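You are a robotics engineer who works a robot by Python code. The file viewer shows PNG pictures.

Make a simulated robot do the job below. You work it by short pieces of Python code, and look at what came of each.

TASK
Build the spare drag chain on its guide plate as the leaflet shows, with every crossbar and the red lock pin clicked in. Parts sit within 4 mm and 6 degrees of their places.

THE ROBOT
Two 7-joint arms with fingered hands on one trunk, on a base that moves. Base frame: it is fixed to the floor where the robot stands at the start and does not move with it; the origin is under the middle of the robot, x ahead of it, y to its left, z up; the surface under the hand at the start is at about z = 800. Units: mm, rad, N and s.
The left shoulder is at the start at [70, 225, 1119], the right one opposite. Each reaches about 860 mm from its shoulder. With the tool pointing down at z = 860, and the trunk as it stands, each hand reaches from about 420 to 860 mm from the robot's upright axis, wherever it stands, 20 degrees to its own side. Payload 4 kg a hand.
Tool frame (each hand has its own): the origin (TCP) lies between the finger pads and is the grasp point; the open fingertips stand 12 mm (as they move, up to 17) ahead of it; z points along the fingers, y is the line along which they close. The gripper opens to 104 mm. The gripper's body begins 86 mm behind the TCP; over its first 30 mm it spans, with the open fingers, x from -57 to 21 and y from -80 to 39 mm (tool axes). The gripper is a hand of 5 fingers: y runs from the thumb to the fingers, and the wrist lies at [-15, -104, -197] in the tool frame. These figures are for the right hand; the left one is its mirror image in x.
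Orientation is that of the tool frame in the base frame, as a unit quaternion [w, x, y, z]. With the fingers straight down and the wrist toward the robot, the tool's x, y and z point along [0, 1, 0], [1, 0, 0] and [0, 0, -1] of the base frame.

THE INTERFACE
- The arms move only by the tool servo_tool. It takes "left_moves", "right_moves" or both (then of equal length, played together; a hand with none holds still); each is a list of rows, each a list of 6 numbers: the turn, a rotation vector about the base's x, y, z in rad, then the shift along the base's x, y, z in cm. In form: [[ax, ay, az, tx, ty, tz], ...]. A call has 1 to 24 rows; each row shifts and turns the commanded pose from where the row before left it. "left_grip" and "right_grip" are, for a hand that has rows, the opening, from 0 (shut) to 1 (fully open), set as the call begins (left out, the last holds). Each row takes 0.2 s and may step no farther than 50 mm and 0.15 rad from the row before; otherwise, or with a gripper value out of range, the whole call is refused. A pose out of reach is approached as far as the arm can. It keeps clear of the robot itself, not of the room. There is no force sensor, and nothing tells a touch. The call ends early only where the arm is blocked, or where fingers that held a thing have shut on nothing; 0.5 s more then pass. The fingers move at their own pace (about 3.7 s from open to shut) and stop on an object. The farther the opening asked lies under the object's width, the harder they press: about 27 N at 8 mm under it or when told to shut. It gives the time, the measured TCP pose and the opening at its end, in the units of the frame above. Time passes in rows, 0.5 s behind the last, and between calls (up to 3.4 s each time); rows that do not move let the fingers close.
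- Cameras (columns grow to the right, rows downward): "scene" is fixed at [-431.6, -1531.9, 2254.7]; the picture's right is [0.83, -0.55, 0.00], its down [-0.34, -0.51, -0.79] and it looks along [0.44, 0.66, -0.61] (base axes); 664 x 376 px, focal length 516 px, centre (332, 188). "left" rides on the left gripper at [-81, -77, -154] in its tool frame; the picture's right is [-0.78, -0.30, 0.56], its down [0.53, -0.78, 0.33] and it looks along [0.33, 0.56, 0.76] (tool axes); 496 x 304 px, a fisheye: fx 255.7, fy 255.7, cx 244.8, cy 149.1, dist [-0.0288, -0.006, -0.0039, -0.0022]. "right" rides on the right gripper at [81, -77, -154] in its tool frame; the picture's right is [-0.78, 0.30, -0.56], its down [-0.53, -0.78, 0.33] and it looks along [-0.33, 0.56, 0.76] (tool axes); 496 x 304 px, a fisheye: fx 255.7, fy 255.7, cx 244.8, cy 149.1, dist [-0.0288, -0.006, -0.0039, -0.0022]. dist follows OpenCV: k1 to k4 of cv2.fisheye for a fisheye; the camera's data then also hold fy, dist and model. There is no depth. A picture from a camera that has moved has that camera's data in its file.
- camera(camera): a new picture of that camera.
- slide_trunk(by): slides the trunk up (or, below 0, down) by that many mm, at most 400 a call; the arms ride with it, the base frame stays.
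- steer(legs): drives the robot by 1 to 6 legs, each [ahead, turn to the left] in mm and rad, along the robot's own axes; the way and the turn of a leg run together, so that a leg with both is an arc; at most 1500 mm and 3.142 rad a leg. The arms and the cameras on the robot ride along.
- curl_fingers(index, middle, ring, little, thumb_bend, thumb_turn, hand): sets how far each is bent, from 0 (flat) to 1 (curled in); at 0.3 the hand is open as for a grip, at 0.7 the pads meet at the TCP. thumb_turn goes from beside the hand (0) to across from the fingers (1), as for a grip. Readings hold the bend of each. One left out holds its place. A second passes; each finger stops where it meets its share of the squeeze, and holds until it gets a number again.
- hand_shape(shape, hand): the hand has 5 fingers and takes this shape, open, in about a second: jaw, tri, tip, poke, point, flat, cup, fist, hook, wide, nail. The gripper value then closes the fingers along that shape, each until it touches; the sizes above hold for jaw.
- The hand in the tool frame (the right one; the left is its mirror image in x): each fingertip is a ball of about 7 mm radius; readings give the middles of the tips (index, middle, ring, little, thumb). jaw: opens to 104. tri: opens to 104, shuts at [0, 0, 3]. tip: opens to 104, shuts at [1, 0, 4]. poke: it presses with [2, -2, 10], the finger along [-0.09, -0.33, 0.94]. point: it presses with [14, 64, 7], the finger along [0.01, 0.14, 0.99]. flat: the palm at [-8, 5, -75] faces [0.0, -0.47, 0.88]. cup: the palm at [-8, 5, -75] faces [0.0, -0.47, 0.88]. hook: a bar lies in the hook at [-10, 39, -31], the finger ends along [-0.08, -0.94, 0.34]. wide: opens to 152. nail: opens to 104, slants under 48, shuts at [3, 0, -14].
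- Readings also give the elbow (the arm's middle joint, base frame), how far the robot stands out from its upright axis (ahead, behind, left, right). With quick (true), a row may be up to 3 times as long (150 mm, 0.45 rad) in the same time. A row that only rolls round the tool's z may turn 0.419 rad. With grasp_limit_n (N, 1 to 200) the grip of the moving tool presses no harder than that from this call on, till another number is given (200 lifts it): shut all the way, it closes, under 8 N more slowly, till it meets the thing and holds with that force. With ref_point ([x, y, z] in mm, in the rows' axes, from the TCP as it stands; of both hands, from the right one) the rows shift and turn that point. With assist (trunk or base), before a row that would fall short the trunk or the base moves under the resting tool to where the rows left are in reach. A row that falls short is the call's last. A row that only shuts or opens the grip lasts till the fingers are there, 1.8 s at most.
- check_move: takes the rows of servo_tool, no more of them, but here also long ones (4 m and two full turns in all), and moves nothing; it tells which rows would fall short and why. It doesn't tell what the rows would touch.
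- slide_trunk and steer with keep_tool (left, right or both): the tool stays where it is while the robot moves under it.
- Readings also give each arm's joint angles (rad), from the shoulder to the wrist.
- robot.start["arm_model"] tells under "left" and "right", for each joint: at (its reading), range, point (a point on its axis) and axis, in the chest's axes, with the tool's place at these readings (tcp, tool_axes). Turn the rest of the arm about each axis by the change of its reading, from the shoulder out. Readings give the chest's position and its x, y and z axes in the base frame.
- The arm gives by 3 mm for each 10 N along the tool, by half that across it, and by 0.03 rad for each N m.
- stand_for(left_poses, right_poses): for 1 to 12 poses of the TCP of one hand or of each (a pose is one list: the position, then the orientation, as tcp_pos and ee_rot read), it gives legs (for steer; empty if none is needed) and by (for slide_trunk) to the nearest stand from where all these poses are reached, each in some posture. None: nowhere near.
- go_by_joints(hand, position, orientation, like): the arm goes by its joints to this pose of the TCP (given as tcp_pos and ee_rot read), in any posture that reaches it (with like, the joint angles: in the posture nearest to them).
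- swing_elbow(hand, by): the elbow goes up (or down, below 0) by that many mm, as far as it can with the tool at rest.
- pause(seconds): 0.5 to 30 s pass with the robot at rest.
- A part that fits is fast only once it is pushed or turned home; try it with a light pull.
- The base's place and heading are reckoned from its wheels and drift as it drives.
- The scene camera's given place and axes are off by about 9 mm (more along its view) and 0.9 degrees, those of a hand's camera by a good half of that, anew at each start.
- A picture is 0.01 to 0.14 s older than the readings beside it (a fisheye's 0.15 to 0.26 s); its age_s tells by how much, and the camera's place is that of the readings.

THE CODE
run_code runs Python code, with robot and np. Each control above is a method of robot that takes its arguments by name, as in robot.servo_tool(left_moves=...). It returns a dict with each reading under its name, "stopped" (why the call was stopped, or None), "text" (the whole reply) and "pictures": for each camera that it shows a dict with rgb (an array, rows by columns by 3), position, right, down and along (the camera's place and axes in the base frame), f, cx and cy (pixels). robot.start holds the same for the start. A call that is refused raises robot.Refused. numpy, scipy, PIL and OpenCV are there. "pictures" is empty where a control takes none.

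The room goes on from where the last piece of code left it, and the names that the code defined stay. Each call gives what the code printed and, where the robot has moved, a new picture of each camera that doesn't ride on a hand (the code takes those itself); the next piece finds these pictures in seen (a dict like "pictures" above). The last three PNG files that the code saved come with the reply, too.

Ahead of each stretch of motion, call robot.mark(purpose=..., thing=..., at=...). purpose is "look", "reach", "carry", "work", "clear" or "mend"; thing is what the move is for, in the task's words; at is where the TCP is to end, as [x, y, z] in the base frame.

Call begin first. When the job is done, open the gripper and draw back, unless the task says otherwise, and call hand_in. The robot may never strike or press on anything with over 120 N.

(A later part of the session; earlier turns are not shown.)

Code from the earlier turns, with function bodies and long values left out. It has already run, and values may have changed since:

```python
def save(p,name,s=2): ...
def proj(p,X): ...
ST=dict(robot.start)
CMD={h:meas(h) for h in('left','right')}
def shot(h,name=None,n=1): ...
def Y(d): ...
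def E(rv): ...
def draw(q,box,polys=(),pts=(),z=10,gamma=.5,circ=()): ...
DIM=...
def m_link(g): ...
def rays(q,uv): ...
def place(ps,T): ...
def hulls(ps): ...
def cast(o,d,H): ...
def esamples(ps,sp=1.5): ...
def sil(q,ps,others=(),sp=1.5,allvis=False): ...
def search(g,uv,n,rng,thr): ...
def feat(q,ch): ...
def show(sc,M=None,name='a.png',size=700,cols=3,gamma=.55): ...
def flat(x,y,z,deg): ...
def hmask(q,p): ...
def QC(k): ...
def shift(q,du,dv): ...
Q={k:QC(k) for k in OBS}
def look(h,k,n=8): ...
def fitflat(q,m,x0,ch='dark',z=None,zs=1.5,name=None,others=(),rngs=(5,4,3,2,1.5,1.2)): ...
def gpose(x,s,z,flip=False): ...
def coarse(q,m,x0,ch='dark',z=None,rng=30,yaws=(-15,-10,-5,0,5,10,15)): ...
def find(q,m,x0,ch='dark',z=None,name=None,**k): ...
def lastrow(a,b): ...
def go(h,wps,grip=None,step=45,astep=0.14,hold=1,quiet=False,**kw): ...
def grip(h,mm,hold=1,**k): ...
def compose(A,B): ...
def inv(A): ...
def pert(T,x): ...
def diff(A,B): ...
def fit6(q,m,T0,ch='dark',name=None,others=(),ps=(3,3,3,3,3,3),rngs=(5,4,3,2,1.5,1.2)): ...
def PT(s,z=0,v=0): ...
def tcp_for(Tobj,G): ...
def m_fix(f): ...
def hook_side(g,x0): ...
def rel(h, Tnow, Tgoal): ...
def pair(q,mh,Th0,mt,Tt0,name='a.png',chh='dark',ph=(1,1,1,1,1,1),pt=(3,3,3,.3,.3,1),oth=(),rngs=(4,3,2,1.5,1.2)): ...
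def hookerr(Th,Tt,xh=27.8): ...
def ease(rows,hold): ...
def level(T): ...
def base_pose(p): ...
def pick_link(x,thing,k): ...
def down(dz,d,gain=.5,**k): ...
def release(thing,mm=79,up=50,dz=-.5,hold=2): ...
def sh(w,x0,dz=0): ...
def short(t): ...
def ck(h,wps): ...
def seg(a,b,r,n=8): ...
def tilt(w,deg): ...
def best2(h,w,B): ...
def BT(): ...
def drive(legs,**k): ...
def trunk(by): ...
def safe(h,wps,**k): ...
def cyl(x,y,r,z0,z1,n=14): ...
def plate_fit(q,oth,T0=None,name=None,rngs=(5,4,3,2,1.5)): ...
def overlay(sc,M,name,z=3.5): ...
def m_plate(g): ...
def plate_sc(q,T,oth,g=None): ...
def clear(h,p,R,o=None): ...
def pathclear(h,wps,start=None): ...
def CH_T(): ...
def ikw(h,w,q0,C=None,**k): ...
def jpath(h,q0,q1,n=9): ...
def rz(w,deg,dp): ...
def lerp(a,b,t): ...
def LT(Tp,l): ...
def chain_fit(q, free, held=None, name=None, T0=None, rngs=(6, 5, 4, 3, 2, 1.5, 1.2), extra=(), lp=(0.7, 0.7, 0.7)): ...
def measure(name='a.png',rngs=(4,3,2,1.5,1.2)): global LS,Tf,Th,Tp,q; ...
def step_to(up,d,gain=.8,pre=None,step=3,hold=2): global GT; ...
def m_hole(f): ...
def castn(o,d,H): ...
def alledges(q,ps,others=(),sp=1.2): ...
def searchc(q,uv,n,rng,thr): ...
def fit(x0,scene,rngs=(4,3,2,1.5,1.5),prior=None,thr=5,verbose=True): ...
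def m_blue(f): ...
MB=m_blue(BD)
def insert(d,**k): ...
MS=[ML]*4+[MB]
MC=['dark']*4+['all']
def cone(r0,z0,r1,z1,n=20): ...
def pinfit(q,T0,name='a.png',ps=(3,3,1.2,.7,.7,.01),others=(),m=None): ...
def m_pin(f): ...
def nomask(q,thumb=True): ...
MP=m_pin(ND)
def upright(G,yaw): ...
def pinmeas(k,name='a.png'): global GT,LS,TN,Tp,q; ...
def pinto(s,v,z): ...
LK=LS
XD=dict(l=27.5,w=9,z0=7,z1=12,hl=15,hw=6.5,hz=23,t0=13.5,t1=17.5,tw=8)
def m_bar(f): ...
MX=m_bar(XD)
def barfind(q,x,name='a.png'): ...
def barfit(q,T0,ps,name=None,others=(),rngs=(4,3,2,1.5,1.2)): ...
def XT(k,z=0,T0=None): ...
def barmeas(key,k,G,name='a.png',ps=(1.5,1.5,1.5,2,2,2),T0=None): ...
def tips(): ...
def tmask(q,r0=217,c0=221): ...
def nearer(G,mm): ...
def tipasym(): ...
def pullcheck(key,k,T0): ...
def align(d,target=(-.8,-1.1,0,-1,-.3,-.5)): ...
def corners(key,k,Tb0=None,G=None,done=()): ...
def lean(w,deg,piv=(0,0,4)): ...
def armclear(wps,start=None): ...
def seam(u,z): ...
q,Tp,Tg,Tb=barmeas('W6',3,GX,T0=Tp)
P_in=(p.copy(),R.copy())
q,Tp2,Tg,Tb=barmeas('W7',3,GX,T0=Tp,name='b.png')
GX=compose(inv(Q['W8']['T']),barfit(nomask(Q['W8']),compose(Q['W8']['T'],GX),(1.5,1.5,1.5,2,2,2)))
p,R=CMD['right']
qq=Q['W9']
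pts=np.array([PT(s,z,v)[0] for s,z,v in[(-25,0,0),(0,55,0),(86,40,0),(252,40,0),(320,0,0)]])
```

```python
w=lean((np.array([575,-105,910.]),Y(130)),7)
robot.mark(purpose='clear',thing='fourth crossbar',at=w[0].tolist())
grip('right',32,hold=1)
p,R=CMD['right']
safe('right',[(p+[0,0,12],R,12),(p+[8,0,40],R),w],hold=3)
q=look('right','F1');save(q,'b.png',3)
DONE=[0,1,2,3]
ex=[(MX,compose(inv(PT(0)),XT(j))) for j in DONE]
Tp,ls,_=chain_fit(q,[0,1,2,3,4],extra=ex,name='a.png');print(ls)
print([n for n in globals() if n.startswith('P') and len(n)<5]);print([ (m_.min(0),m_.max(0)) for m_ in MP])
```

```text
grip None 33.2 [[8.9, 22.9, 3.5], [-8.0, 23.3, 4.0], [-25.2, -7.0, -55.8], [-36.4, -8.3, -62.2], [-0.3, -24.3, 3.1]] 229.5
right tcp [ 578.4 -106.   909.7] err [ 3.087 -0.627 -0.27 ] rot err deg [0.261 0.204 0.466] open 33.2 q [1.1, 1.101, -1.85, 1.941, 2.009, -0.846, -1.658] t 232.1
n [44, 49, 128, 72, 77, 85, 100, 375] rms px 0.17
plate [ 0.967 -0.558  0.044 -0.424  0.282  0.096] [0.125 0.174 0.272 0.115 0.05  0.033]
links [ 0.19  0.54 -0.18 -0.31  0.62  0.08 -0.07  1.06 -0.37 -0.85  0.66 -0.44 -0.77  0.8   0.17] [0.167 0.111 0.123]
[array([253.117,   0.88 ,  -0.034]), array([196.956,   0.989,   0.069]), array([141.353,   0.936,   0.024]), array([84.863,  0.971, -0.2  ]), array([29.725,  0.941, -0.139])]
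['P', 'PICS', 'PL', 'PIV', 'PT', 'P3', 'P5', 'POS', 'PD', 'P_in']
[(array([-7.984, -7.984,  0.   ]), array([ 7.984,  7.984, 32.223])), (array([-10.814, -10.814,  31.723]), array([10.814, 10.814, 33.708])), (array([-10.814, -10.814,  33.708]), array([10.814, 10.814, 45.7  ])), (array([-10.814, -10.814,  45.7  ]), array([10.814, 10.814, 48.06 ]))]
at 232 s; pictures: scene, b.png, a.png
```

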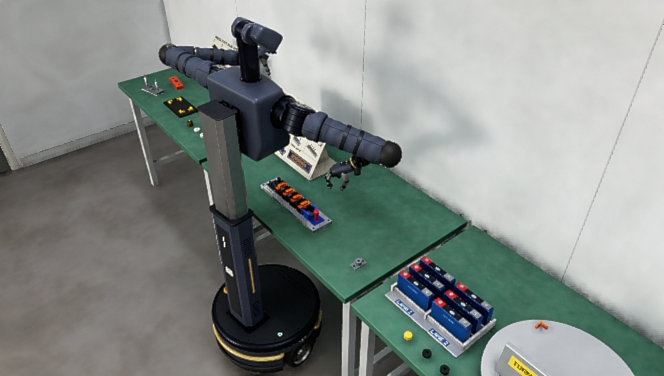

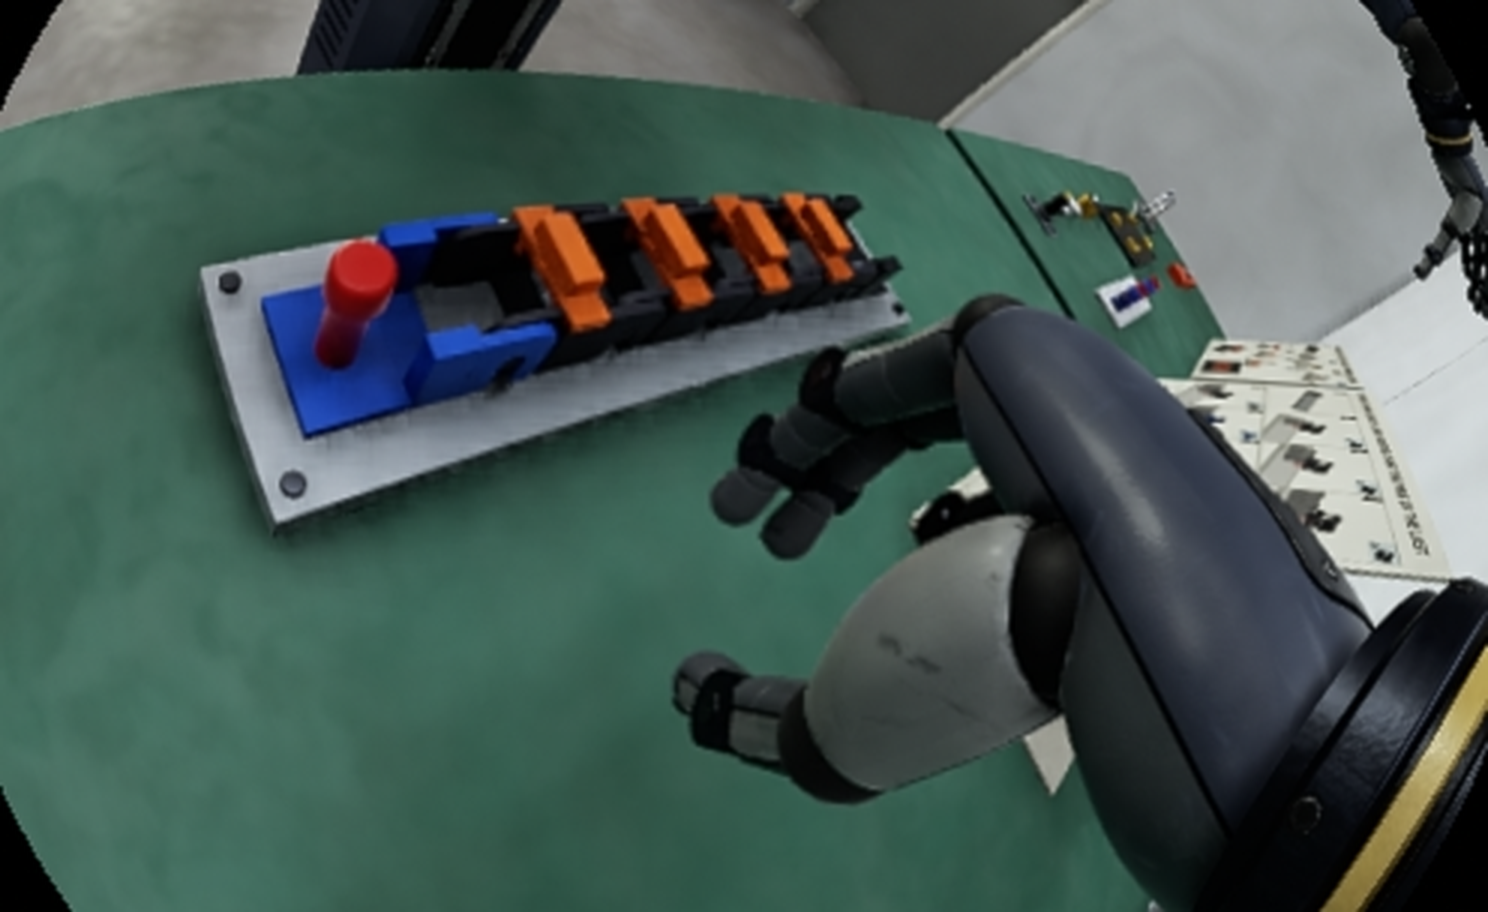

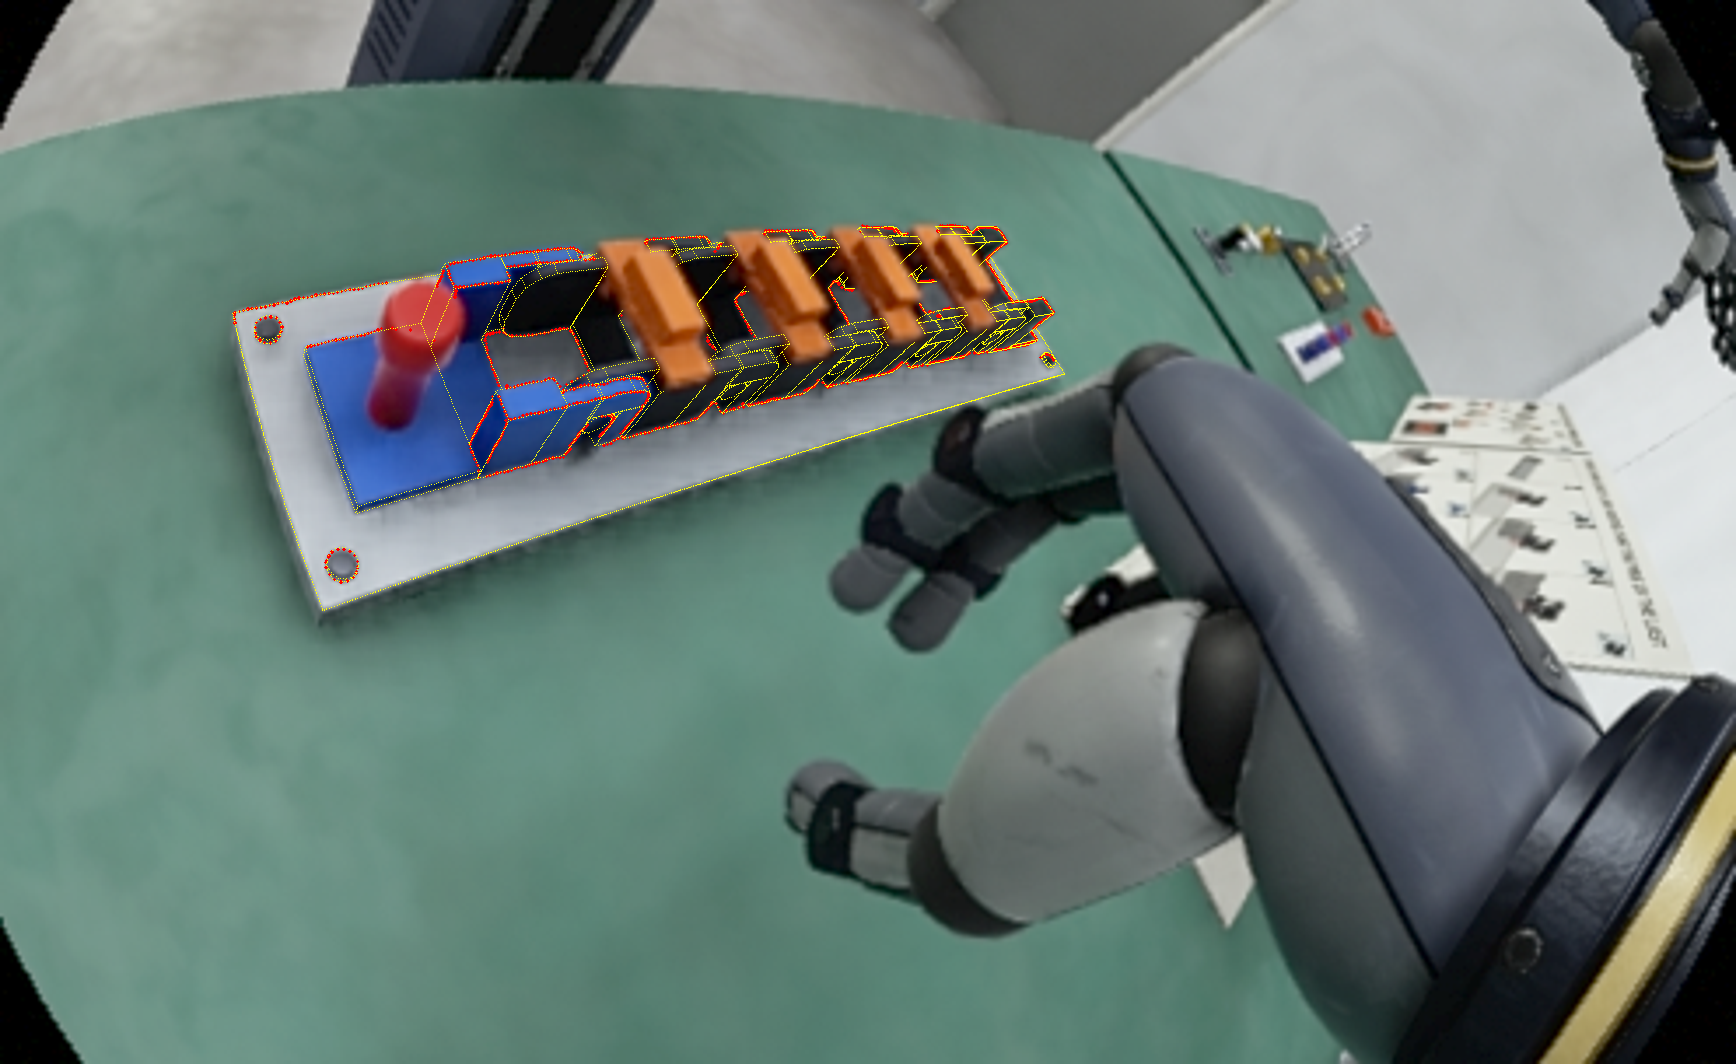

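```python
print([ (m_.min(0).round(1),m_.max(0).round(1)) for m_ in MB if m_[:,0].min()<-40])
qn=nomask(q,False)
Tpin=fit6(qn,MP,pert(Tp,[0,0,4.5,0,0,0]),'red',name='a.png',ps=(.4,.4,3,1,1,.01));print('pin',diff(Tp,Tpin))
for k in range(4):
    Tg=pert(LT(Tp,ls[k]),[0,0,DIM['hb']-XD['z0'],0,0,90]);barfit(qn,Tg,(.5,.5,2,2,2,2),others=place(MS[k],LT(Tp,ls[k])))
for k in range(5):
    ot=sum([place(MS[j],LT(Tp,ls[j])) for j in range(5) if j!=k],[])+sum([place(m_,compose(Tp,T_)) for m_,T_ in ex],[])+place(MP,Tpin)
    fit6(q,MS[k],LT(Tp,ls[k]),MC[k],others=ot,ps=(.5,.5,3,3,3,.5),rngs=(3,2,1.5,1.2))
draw(q,(55,55,315,185),z=6,gamma=.55).save('b.png')
shot('left','LF');draw(Q['L2'],(230,150,496,290),z=5,gamma=1).save('c.png')
print(ST['left_opening'],ST['left_tcp_pos'])
```

```text
[(array([-49.9, -27.3,   0. ]), array([-9.7, 27.3,  4.5]))]
n [126] rms px 0.14
fit6 [-0.011  0.234  1.109 -0.03  -0.271  0.   ] [0.229 0.304 0.611 0.555 0.407 0.01 ]
pin [-0.011  0.234  5.609 -0.03  -0.271  0.   ]
n [54, 152] rms px 0.18
bar [ 0.073  0.015  0.935 -1.405  0.339 -1.369] [0.218 0.46  0.271 0.572 0.408 0.796]
n [51, 161] rms px 0.18
bar [-0.159 -0.142  0.921 -1.482  0.407 -2.229] [0.238 0.444 0.306 0.527 0.388 0.646]
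n [53, 160] rms px 0.17
bar [ 0.474  0.175  0.868 -0.946  0.011  0.65 ] [0.252 0.417 0.348 0.474 0.344 0.495]
n [38, 196] rms px 0.19
bar [ 0.367  0.059  0.822  0.385  0.591 -0.459] [0.269 0.36  0.39  0.431 0.273 0.333]
n [96] rms px 0.19
fit6 [-0.078 -0.044 -0.177 -0.007 -1.222 -0.299] [0.462 0.259 0.409 0.567 0.833 0.423]
n [77] rms px 0.17
fit6 [ 0.011  0.013  0.104 -0.157  0.53   0.024] [0.442 0.248 0.473 0.666 0.987 0.41 ]
n [85] rms px 0.16
fit6 [-0.2    0.022  0.287  0.163  0.468 -0.081] [0.436 0.291 0.515 0.829 1.015 0.412]
n [99] rms px 0.16
fit6 [-0.248 -0.106  0.241  0.102 -0.234 -0.098] [0.336 0.239 0.415 0.431 0.592 0.286]
n [374] rms px 0.17
fit6 [-0.219 -0.167  0.108 -0.301  0.208 -0.039] [0.251 0.19  0.308 0.15  0.253 0.156]
103.3 [670.4, 568.8, 1205.0]
at 232 s; pictures: a.png, b.png, c.png
```

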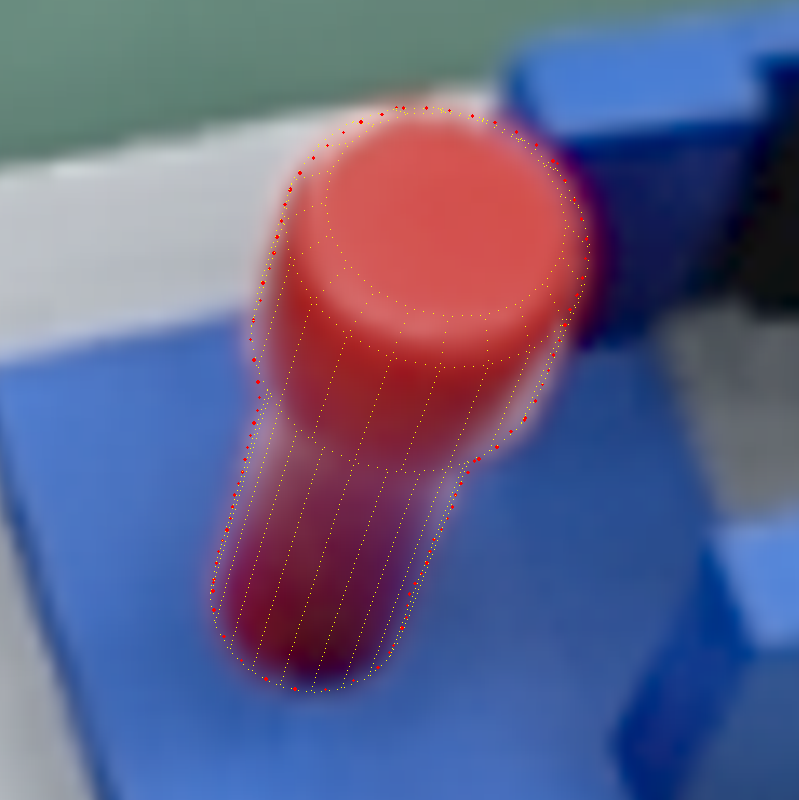

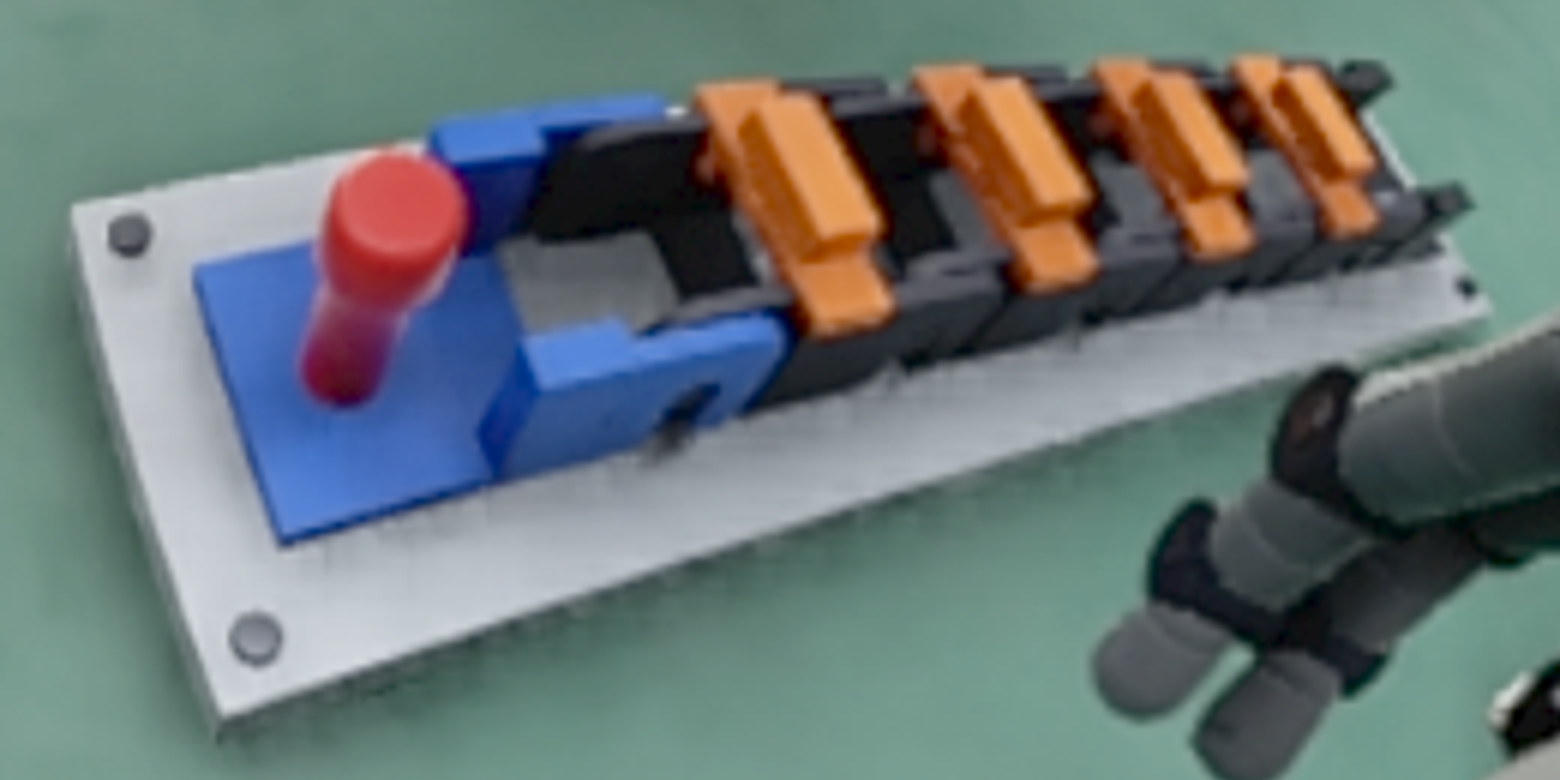

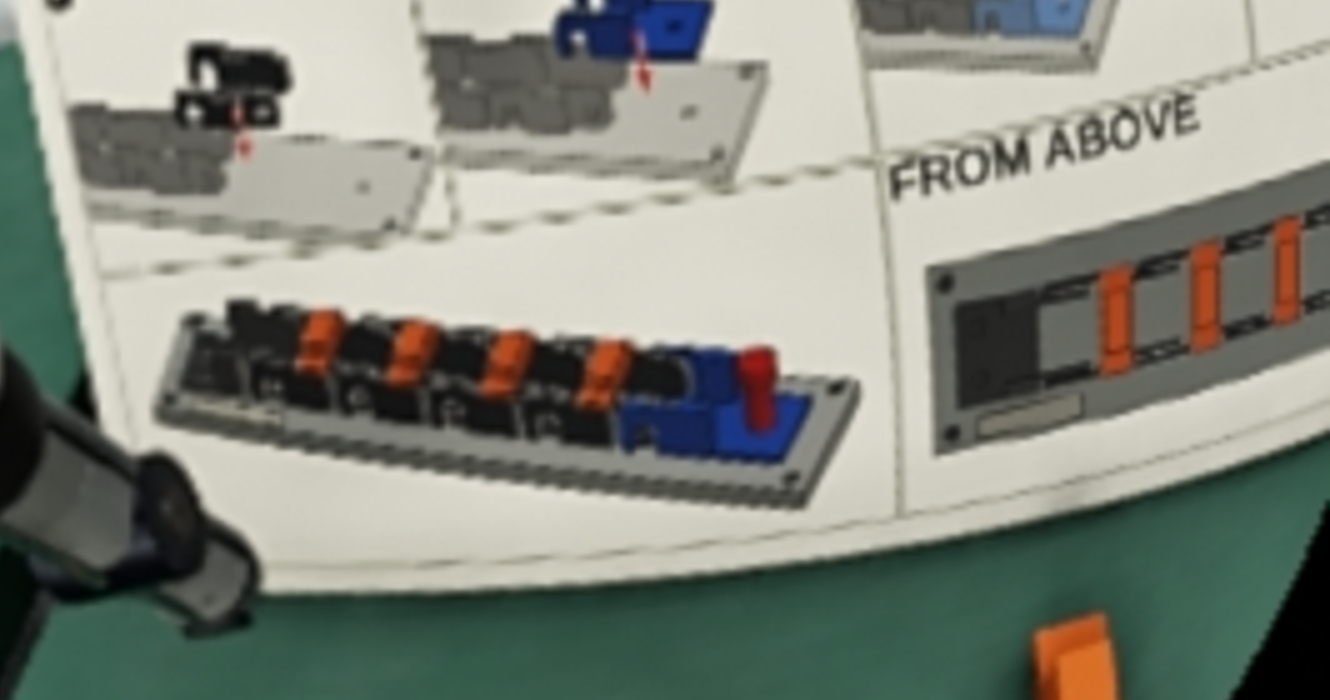

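```python
p,R=CMD['right'];w=(p+[10,-20,55],R)
robot.mark(purpose='clear',thing='drag chain',at=w[0].tolist())
safe('right',[w],grip=1.0,step=12,hold=3)
q=look('right','F2');save(q,'b.png',3);print(ST['right_opening'])
```

```text
right tcp [ 587.  -126.4  965.2] err [ 1.687 -1.027  0.23 ] rot err deg [0.261 0.204 0.466] open 96.6 q [1.206, 1.218, -1.817, 2.032, 2.056, -0.963, -1.63] t 234.0
96.6
at 236 s; pictures: scene, b.png
```

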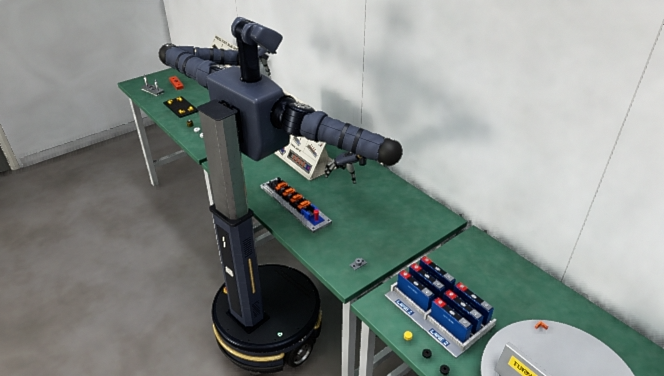

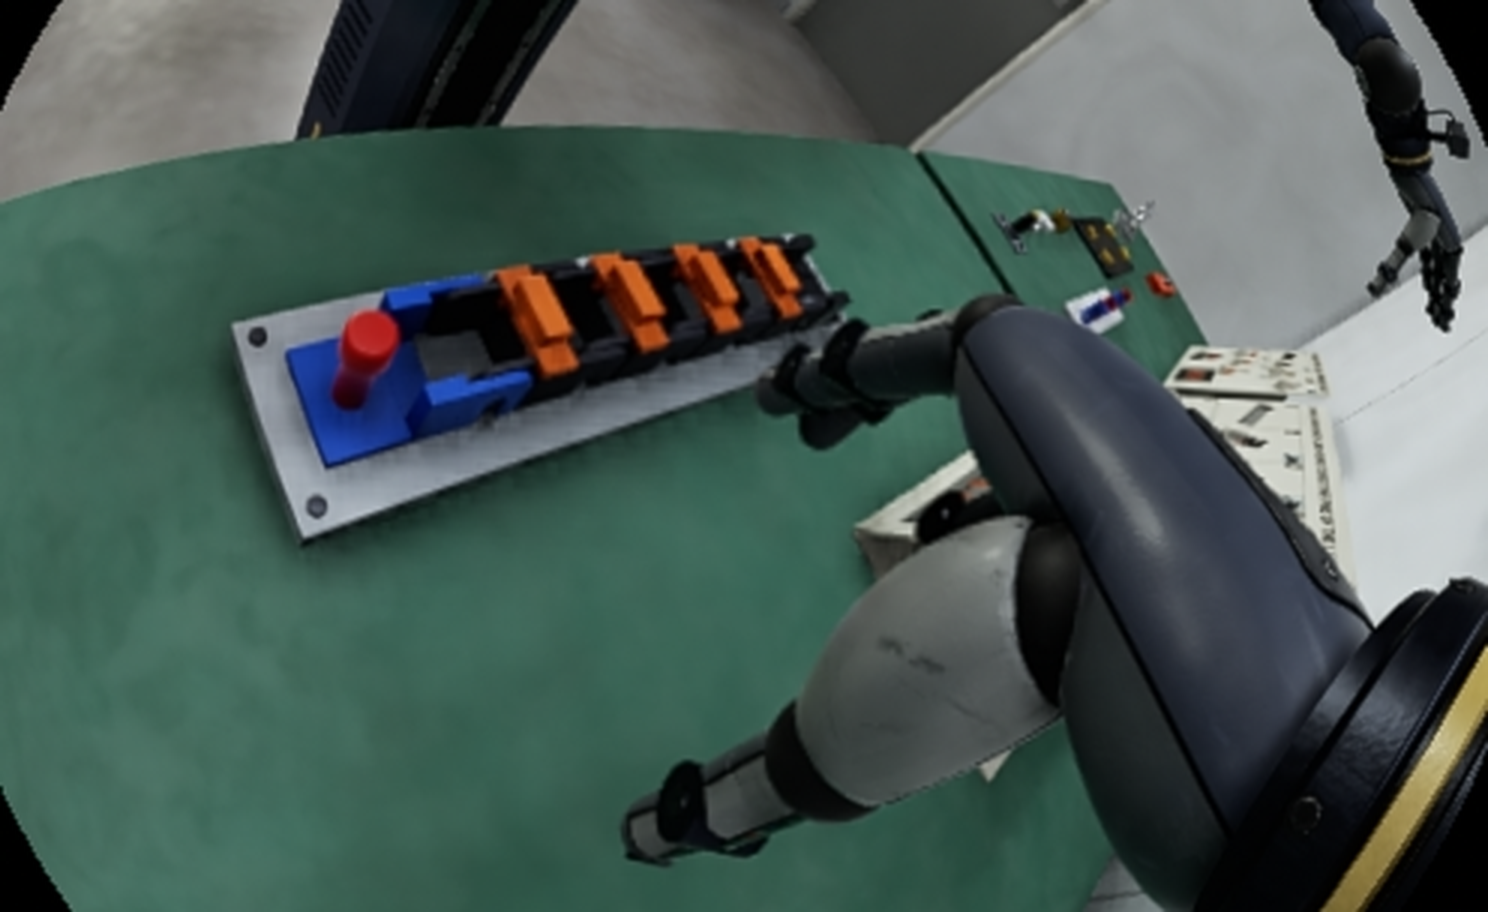

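Request:
hand_in()

```text
Handed in.
```

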